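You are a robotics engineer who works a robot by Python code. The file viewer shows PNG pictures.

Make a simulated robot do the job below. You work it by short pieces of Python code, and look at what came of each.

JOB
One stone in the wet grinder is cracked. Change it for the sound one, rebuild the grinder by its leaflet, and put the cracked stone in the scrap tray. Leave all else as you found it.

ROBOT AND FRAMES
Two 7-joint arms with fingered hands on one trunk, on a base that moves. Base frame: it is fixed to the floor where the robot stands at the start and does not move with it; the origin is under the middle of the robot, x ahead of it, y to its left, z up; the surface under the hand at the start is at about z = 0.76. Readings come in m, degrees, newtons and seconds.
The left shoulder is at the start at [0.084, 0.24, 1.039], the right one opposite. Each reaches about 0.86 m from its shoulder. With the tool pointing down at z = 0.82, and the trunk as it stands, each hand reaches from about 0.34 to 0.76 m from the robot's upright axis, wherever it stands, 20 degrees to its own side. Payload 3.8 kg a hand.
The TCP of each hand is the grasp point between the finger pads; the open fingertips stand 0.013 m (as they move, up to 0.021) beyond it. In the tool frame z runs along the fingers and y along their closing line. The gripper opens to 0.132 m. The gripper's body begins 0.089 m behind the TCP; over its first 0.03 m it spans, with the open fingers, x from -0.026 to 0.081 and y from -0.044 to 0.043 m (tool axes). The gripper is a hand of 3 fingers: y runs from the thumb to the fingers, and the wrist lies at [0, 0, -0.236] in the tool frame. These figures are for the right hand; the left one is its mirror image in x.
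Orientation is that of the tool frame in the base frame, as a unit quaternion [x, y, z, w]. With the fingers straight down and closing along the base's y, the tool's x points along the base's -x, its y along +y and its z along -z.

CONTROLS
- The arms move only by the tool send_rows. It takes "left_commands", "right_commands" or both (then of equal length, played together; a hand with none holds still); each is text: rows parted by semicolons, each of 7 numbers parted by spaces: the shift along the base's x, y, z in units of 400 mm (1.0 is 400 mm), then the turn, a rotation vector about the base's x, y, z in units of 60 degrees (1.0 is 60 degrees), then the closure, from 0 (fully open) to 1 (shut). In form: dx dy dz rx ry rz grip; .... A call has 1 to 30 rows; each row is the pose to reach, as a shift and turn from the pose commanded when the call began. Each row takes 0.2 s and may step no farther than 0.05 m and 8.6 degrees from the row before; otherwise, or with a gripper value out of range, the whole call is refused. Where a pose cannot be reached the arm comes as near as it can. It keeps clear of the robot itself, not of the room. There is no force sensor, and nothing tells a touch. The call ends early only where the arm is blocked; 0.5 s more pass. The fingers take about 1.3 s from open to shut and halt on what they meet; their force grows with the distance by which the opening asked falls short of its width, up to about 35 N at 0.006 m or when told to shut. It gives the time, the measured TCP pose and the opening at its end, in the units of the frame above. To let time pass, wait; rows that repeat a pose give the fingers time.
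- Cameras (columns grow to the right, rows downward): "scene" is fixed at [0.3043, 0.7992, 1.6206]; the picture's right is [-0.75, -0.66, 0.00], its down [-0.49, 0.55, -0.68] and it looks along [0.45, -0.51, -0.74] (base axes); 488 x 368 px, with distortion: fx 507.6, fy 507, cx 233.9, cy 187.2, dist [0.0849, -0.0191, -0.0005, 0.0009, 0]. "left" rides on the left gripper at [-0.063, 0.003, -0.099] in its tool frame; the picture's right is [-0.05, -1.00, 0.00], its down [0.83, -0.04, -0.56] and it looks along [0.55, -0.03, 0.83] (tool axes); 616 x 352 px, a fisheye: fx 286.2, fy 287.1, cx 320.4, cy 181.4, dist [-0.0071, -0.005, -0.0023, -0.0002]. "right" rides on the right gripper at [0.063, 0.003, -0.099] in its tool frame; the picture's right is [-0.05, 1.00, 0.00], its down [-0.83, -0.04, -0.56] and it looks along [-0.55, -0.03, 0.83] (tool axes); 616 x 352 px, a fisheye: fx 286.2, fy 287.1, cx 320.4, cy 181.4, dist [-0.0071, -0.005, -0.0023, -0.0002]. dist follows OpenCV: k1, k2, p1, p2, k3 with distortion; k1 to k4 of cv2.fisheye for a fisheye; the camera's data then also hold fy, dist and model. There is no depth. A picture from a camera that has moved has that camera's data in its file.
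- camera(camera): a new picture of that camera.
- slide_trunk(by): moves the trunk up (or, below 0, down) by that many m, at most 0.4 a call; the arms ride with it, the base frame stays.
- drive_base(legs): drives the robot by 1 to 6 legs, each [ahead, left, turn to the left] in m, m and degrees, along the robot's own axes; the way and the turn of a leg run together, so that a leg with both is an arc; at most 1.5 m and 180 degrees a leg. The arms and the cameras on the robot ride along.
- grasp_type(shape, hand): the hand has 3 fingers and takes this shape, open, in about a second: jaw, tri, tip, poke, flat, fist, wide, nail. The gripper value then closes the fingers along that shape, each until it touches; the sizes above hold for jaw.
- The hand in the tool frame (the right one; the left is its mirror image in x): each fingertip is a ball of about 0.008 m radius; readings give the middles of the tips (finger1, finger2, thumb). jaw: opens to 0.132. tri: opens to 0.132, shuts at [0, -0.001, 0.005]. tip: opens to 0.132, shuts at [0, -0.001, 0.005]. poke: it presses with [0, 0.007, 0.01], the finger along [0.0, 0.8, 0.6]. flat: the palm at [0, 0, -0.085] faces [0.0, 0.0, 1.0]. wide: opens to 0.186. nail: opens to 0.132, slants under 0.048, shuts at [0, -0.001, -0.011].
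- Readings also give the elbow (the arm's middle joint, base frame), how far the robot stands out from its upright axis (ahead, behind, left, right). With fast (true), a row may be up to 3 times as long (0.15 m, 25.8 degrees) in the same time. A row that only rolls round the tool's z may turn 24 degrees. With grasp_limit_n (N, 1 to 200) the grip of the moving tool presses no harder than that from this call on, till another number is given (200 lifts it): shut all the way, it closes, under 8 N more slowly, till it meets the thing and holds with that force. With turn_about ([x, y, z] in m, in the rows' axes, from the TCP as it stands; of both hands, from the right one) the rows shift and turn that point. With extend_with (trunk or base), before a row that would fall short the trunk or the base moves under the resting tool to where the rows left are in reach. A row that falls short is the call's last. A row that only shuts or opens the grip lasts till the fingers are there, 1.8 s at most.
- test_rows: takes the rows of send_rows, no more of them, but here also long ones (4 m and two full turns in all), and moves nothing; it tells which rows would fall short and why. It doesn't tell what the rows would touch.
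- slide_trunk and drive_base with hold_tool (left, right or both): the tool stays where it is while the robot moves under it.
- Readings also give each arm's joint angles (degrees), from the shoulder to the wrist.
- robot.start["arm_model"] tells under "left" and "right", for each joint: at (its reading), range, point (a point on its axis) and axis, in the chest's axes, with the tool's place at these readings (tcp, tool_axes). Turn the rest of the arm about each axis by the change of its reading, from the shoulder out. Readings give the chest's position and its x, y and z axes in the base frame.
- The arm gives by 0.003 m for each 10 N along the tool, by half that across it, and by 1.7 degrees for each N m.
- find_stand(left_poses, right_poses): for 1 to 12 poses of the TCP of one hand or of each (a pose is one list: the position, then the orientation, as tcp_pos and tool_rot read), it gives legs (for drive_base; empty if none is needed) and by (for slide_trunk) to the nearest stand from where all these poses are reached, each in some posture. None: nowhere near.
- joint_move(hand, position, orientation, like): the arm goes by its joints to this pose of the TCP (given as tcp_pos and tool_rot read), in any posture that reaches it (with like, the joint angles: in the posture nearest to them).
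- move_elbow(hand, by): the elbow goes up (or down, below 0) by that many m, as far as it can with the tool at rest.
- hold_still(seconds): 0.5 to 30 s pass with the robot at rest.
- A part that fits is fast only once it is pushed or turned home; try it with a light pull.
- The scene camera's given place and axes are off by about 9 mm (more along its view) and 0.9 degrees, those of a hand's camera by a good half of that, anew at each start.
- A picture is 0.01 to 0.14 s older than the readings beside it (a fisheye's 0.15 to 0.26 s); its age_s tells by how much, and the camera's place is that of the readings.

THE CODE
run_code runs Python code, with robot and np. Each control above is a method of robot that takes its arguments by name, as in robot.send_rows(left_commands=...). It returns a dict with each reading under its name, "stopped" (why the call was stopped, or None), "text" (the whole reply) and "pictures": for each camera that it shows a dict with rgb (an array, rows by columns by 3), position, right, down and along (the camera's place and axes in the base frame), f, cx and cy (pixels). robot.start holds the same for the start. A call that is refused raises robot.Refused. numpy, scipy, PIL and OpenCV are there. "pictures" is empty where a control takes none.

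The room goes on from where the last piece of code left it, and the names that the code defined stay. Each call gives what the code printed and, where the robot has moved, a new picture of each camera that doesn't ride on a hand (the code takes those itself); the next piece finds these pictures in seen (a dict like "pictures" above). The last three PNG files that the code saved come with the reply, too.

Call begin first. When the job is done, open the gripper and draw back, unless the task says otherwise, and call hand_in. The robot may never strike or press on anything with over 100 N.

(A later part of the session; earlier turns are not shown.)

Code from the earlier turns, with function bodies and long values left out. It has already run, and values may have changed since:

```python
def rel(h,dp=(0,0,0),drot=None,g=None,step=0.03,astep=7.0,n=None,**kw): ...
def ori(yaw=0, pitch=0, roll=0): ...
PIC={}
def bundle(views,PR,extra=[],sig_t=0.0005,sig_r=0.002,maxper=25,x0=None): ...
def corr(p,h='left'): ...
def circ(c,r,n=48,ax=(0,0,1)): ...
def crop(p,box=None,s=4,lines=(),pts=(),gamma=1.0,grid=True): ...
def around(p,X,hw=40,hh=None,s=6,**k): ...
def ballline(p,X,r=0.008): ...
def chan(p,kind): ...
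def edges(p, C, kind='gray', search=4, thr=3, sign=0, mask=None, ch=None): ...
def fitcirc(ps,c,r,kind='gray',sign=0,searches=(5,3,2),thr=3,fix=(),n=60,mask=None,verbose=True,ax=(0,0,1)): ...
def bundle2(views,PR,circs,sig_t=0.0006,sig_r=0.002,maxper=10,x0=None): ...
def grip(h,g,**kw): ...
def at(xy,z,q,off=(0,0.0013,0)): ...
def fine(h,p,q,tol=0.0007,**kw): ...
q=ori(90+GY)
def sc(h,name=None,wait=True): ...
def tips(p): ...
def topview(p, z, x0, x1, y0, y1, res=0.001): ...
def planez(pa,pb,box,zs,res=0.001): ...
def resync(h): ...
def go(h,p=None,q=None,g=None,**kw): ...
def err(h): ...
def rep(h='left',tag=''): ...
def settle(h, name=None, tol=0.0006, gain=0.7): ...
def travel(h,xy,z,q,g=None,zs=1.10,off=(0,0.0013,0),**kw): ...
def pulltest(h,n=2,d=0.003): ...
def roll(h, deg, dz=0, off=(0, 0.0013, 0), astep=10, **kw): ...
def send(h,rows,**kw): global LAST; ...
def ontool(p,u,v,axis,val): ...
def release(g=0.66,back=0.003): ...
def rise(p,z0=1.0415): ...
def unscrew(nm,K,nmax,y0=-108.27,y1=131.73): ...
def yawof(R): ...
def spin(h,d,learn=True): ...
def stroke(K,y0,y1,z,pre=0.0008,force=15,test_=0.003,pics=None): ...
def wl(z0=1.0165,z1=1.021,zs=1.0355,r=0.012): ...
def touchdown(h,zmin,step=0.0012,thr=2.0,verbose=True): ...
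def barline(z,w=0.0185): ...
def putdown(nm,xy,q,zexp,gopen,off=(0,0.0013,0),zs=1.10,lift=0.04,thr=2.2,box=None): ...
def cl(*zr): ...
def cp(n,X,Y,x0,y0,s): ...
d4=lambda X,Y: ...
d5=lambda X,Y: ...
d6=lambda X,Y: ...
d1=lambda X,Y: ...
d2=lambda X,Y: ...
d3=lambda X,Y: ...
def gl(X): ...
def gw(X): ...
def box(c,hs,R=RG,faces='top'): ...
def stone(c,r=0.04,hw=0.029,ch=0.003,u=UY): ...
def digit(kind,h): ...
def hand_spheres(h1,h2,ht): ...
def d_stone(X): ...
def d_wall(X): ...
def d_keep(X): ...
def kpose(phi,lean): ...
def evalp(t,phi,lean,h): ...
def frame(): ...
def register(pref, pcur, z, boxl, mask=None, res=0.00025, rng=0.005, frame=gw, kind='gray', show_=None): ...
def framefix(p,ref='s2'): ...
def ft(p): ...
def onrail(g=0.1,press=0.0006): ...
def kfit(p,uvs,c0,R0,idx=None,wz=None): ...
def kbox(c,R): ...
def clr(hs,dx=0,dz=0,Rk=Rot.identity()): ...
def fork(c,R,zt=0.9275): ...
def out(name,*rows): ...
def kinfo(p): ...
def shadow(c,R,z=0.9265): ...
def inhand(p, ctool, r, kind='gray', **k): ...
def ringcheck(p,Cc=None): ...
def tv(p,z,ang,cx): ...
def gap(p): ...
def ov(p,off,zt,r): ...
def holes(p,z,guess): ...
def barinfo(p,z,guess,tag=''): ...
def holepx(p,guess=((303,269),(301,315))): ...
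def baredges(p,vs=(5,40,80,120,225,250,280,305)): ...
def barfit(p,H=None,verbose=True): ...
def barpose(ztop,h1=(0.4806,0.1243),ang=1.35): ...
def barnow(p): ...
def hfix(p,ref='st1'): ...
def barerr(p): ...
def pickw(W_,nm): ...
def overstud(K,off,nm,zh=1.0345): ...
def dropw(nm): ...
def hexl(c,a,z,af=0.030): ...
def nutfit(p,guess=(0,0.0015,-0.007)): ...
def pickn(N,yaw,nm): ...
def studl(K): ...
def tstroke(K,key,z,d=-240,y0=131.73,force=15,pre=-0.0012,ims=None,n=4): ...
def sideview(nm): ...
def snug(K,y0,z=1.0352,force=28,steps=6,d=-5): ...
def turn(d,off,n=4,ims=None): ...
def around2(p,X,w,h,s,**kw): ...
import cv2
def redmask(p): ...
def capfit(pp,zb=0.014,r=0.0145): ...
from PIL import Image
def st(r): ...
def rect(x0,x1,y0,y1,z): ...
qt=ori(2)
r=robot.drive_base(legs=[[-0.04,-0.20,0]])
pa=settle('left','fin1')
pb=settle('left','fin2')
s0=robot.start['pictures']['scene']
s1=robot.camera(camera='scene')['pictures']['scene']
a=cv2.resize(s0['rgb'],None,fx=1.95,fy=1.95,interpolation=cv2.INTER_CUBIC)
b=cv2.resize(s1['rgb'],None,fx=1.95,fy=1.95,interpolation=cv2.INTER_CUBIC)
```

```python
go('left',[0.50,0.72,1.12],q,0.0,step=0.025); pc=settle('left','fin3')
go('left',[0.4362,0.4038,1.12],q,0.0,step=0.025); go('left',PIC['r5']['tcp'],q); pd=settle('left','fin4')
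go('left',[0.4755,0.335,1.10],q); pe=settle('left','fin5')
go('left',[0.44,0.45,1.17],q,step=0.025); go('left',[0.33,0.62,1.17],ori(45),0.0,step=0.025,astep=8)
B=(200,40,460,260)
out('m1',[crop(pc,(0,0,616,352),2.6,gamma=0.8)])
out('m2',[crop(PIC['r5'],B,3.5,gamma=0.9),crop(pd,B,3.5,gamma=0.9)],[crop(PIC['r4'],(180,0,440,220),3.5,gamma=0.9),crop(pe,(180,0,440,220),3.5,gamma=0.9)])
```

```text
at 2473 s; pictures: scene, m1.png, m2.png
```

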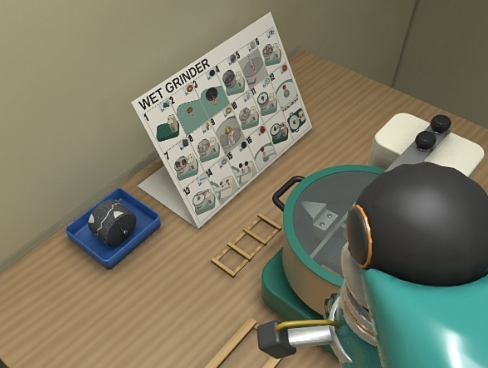

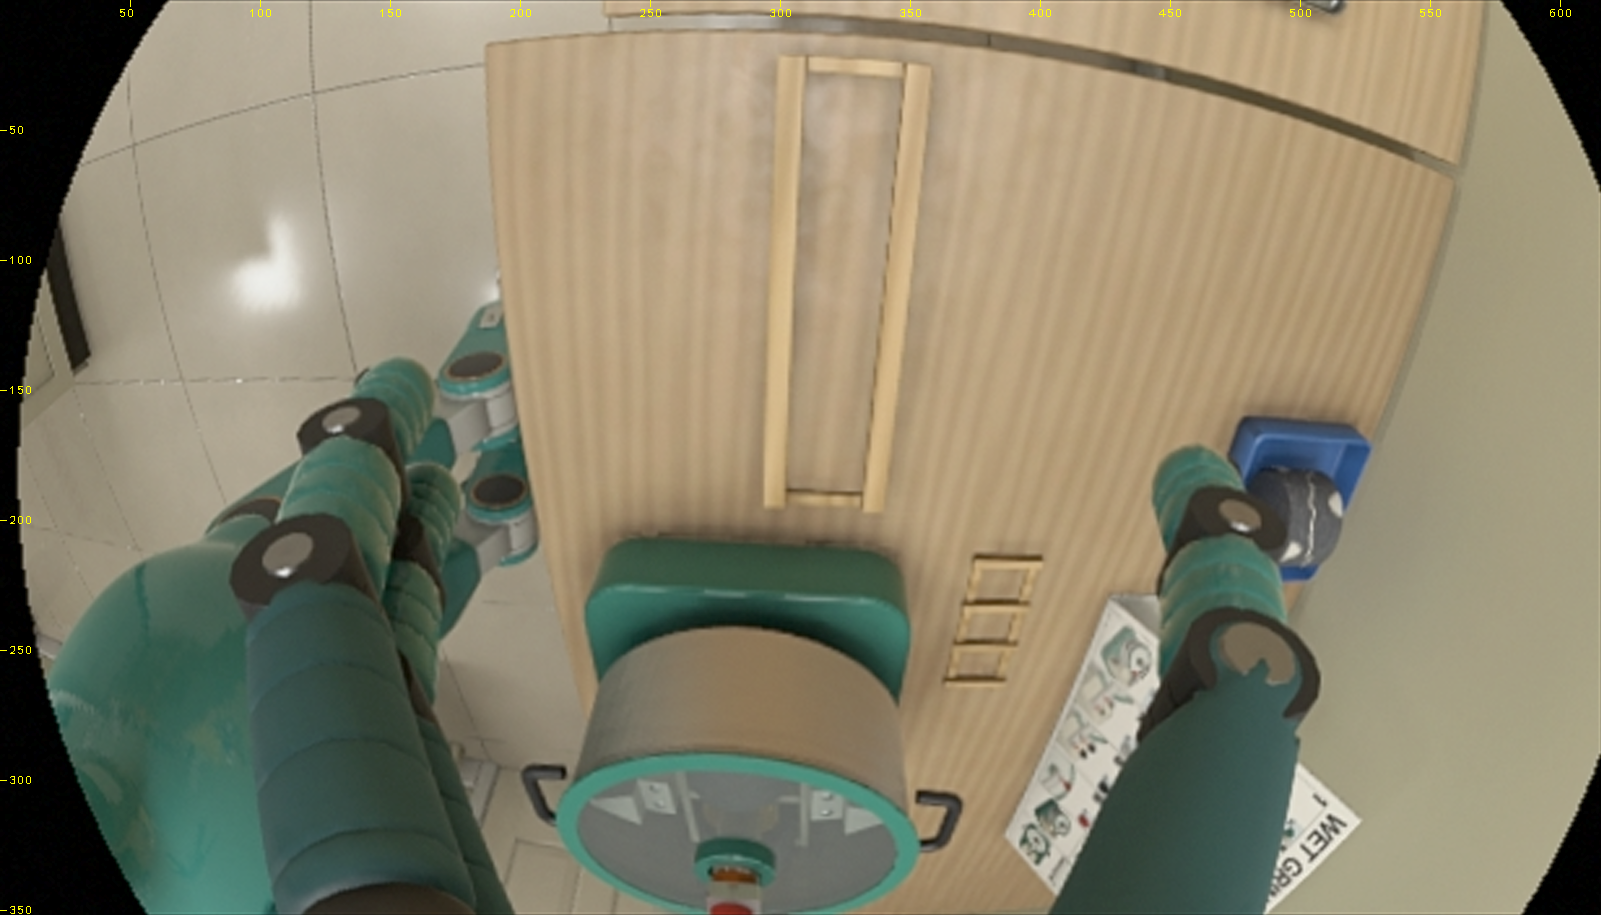

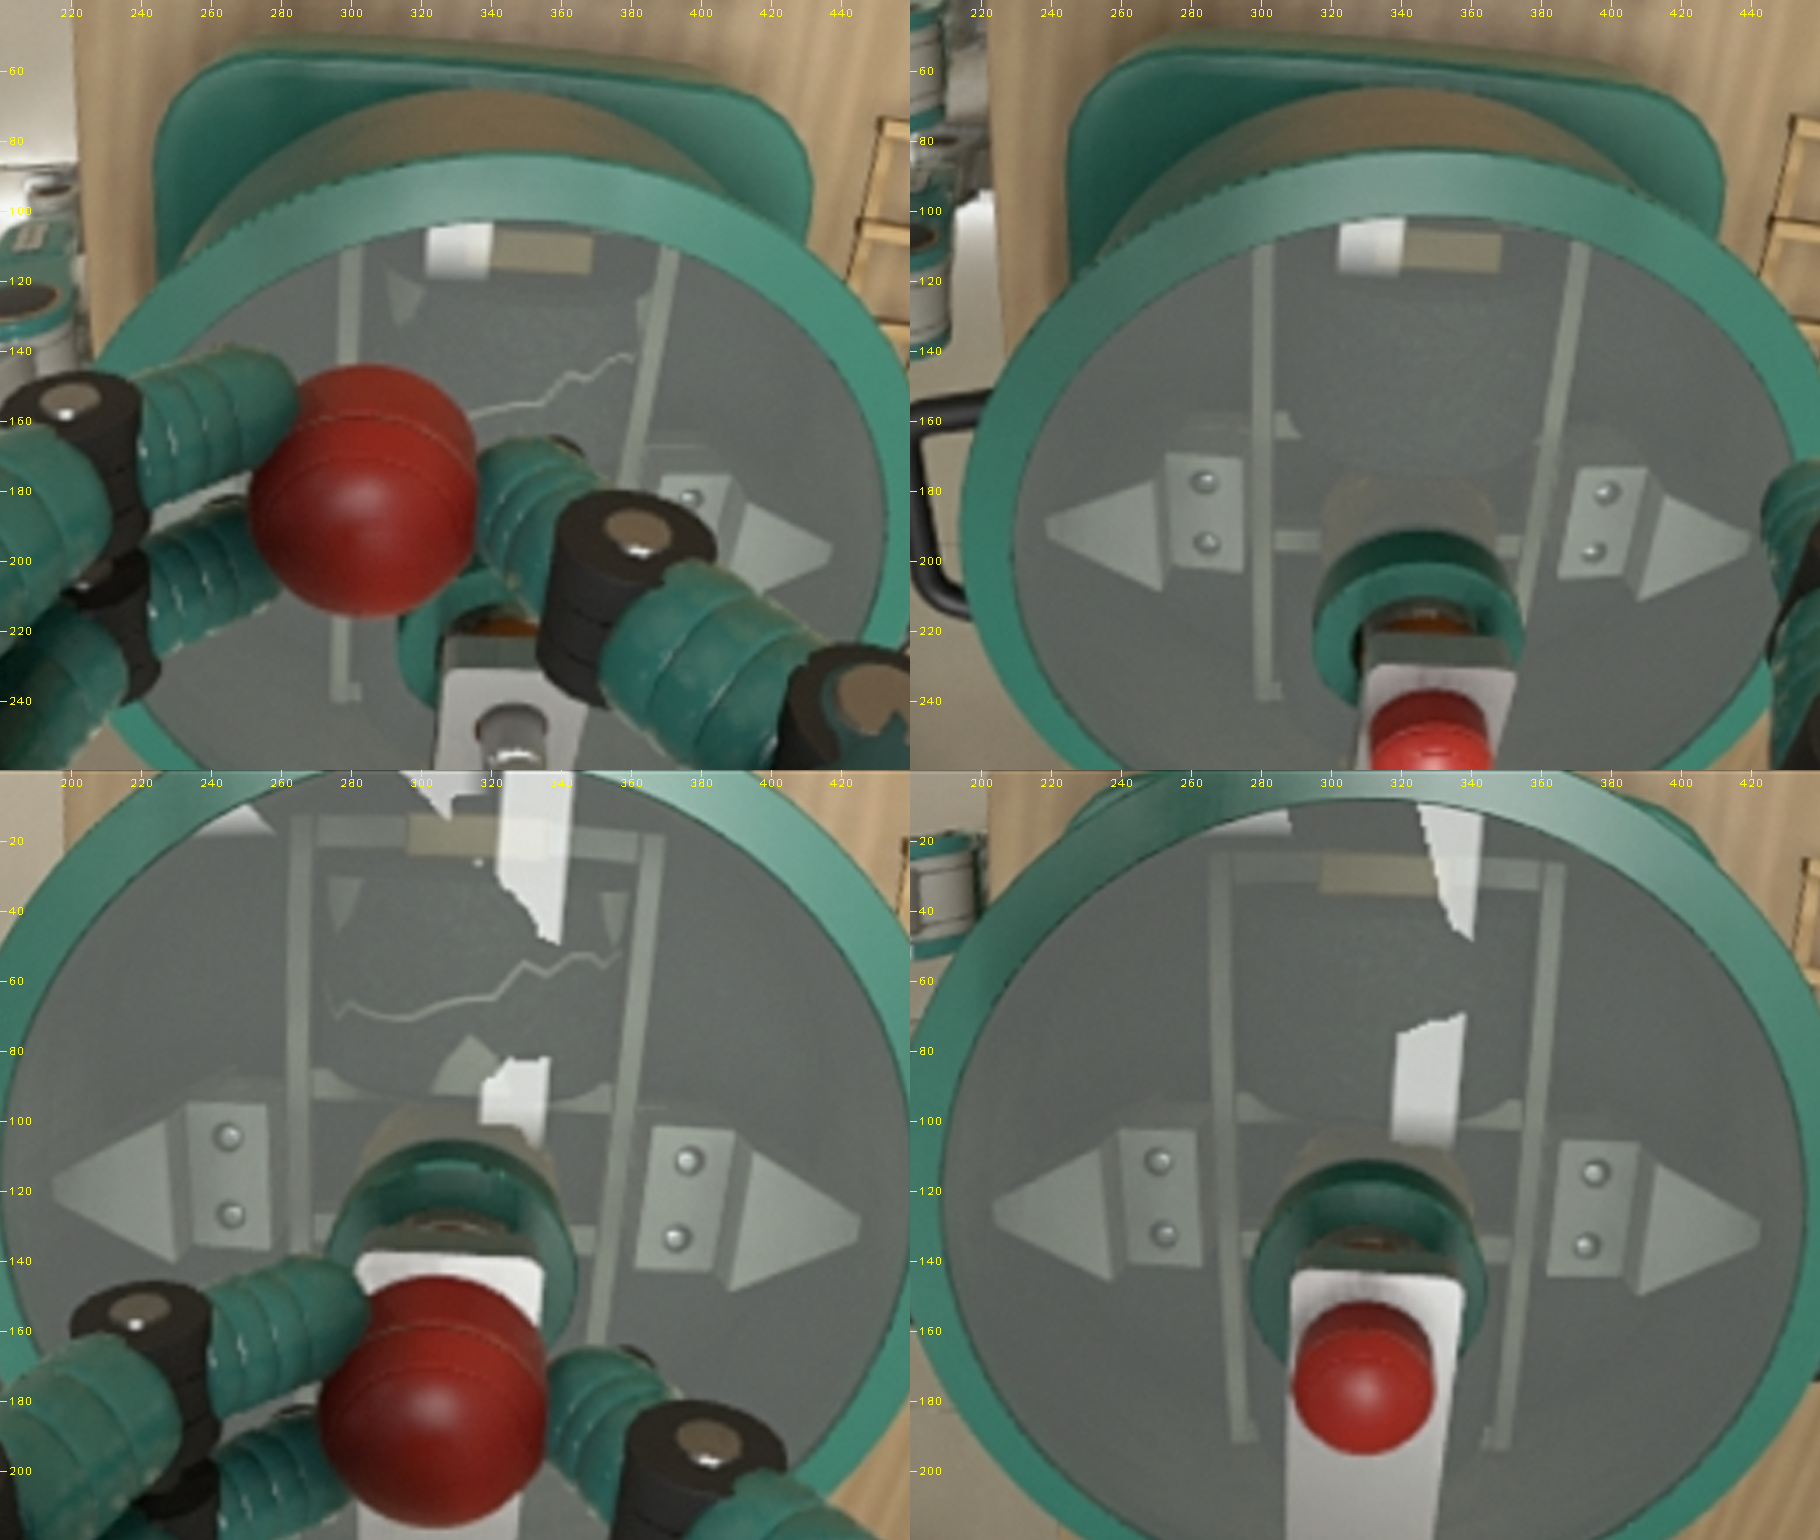

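```python
go('left',[0.24,0.74,1.17],ori(20),0.0,step=0.025,astep=8)
r=robot.hold_still(seconds=3); st(r); print(r['right_gripper_width'])
```

```text
stopped None
left_tcp_pos [0.2406, 0.7397, 1.1694]
left_gripper_width 0.131
left_elbow [-0.0381, 0.771, 1.3014]
right_tcp_pos [0.3189, -0.1845, 1.1794]
robot x, y, heading [0.0312, 0.2421, -0.3]
stands out [0.337, 0.28, 0.594, 0.612]
chest position [0.0201, 0.2462, 1.1819]
chest axes [[0.99, -0.0065, -0.1408], [0.0066, 1.0, 0.0], [0.1407, -0.0009, 0.99]]
0.1317
at 2478 s; pictures: scene
```

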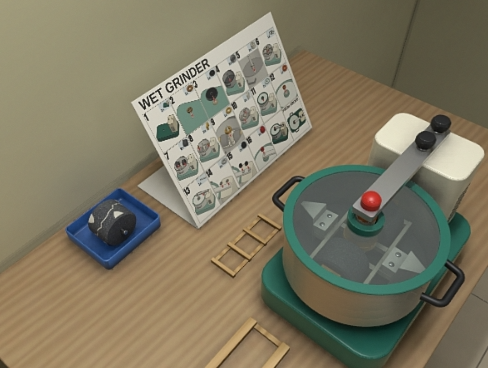

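Request:
hand_in()

```text
Handed in.
```

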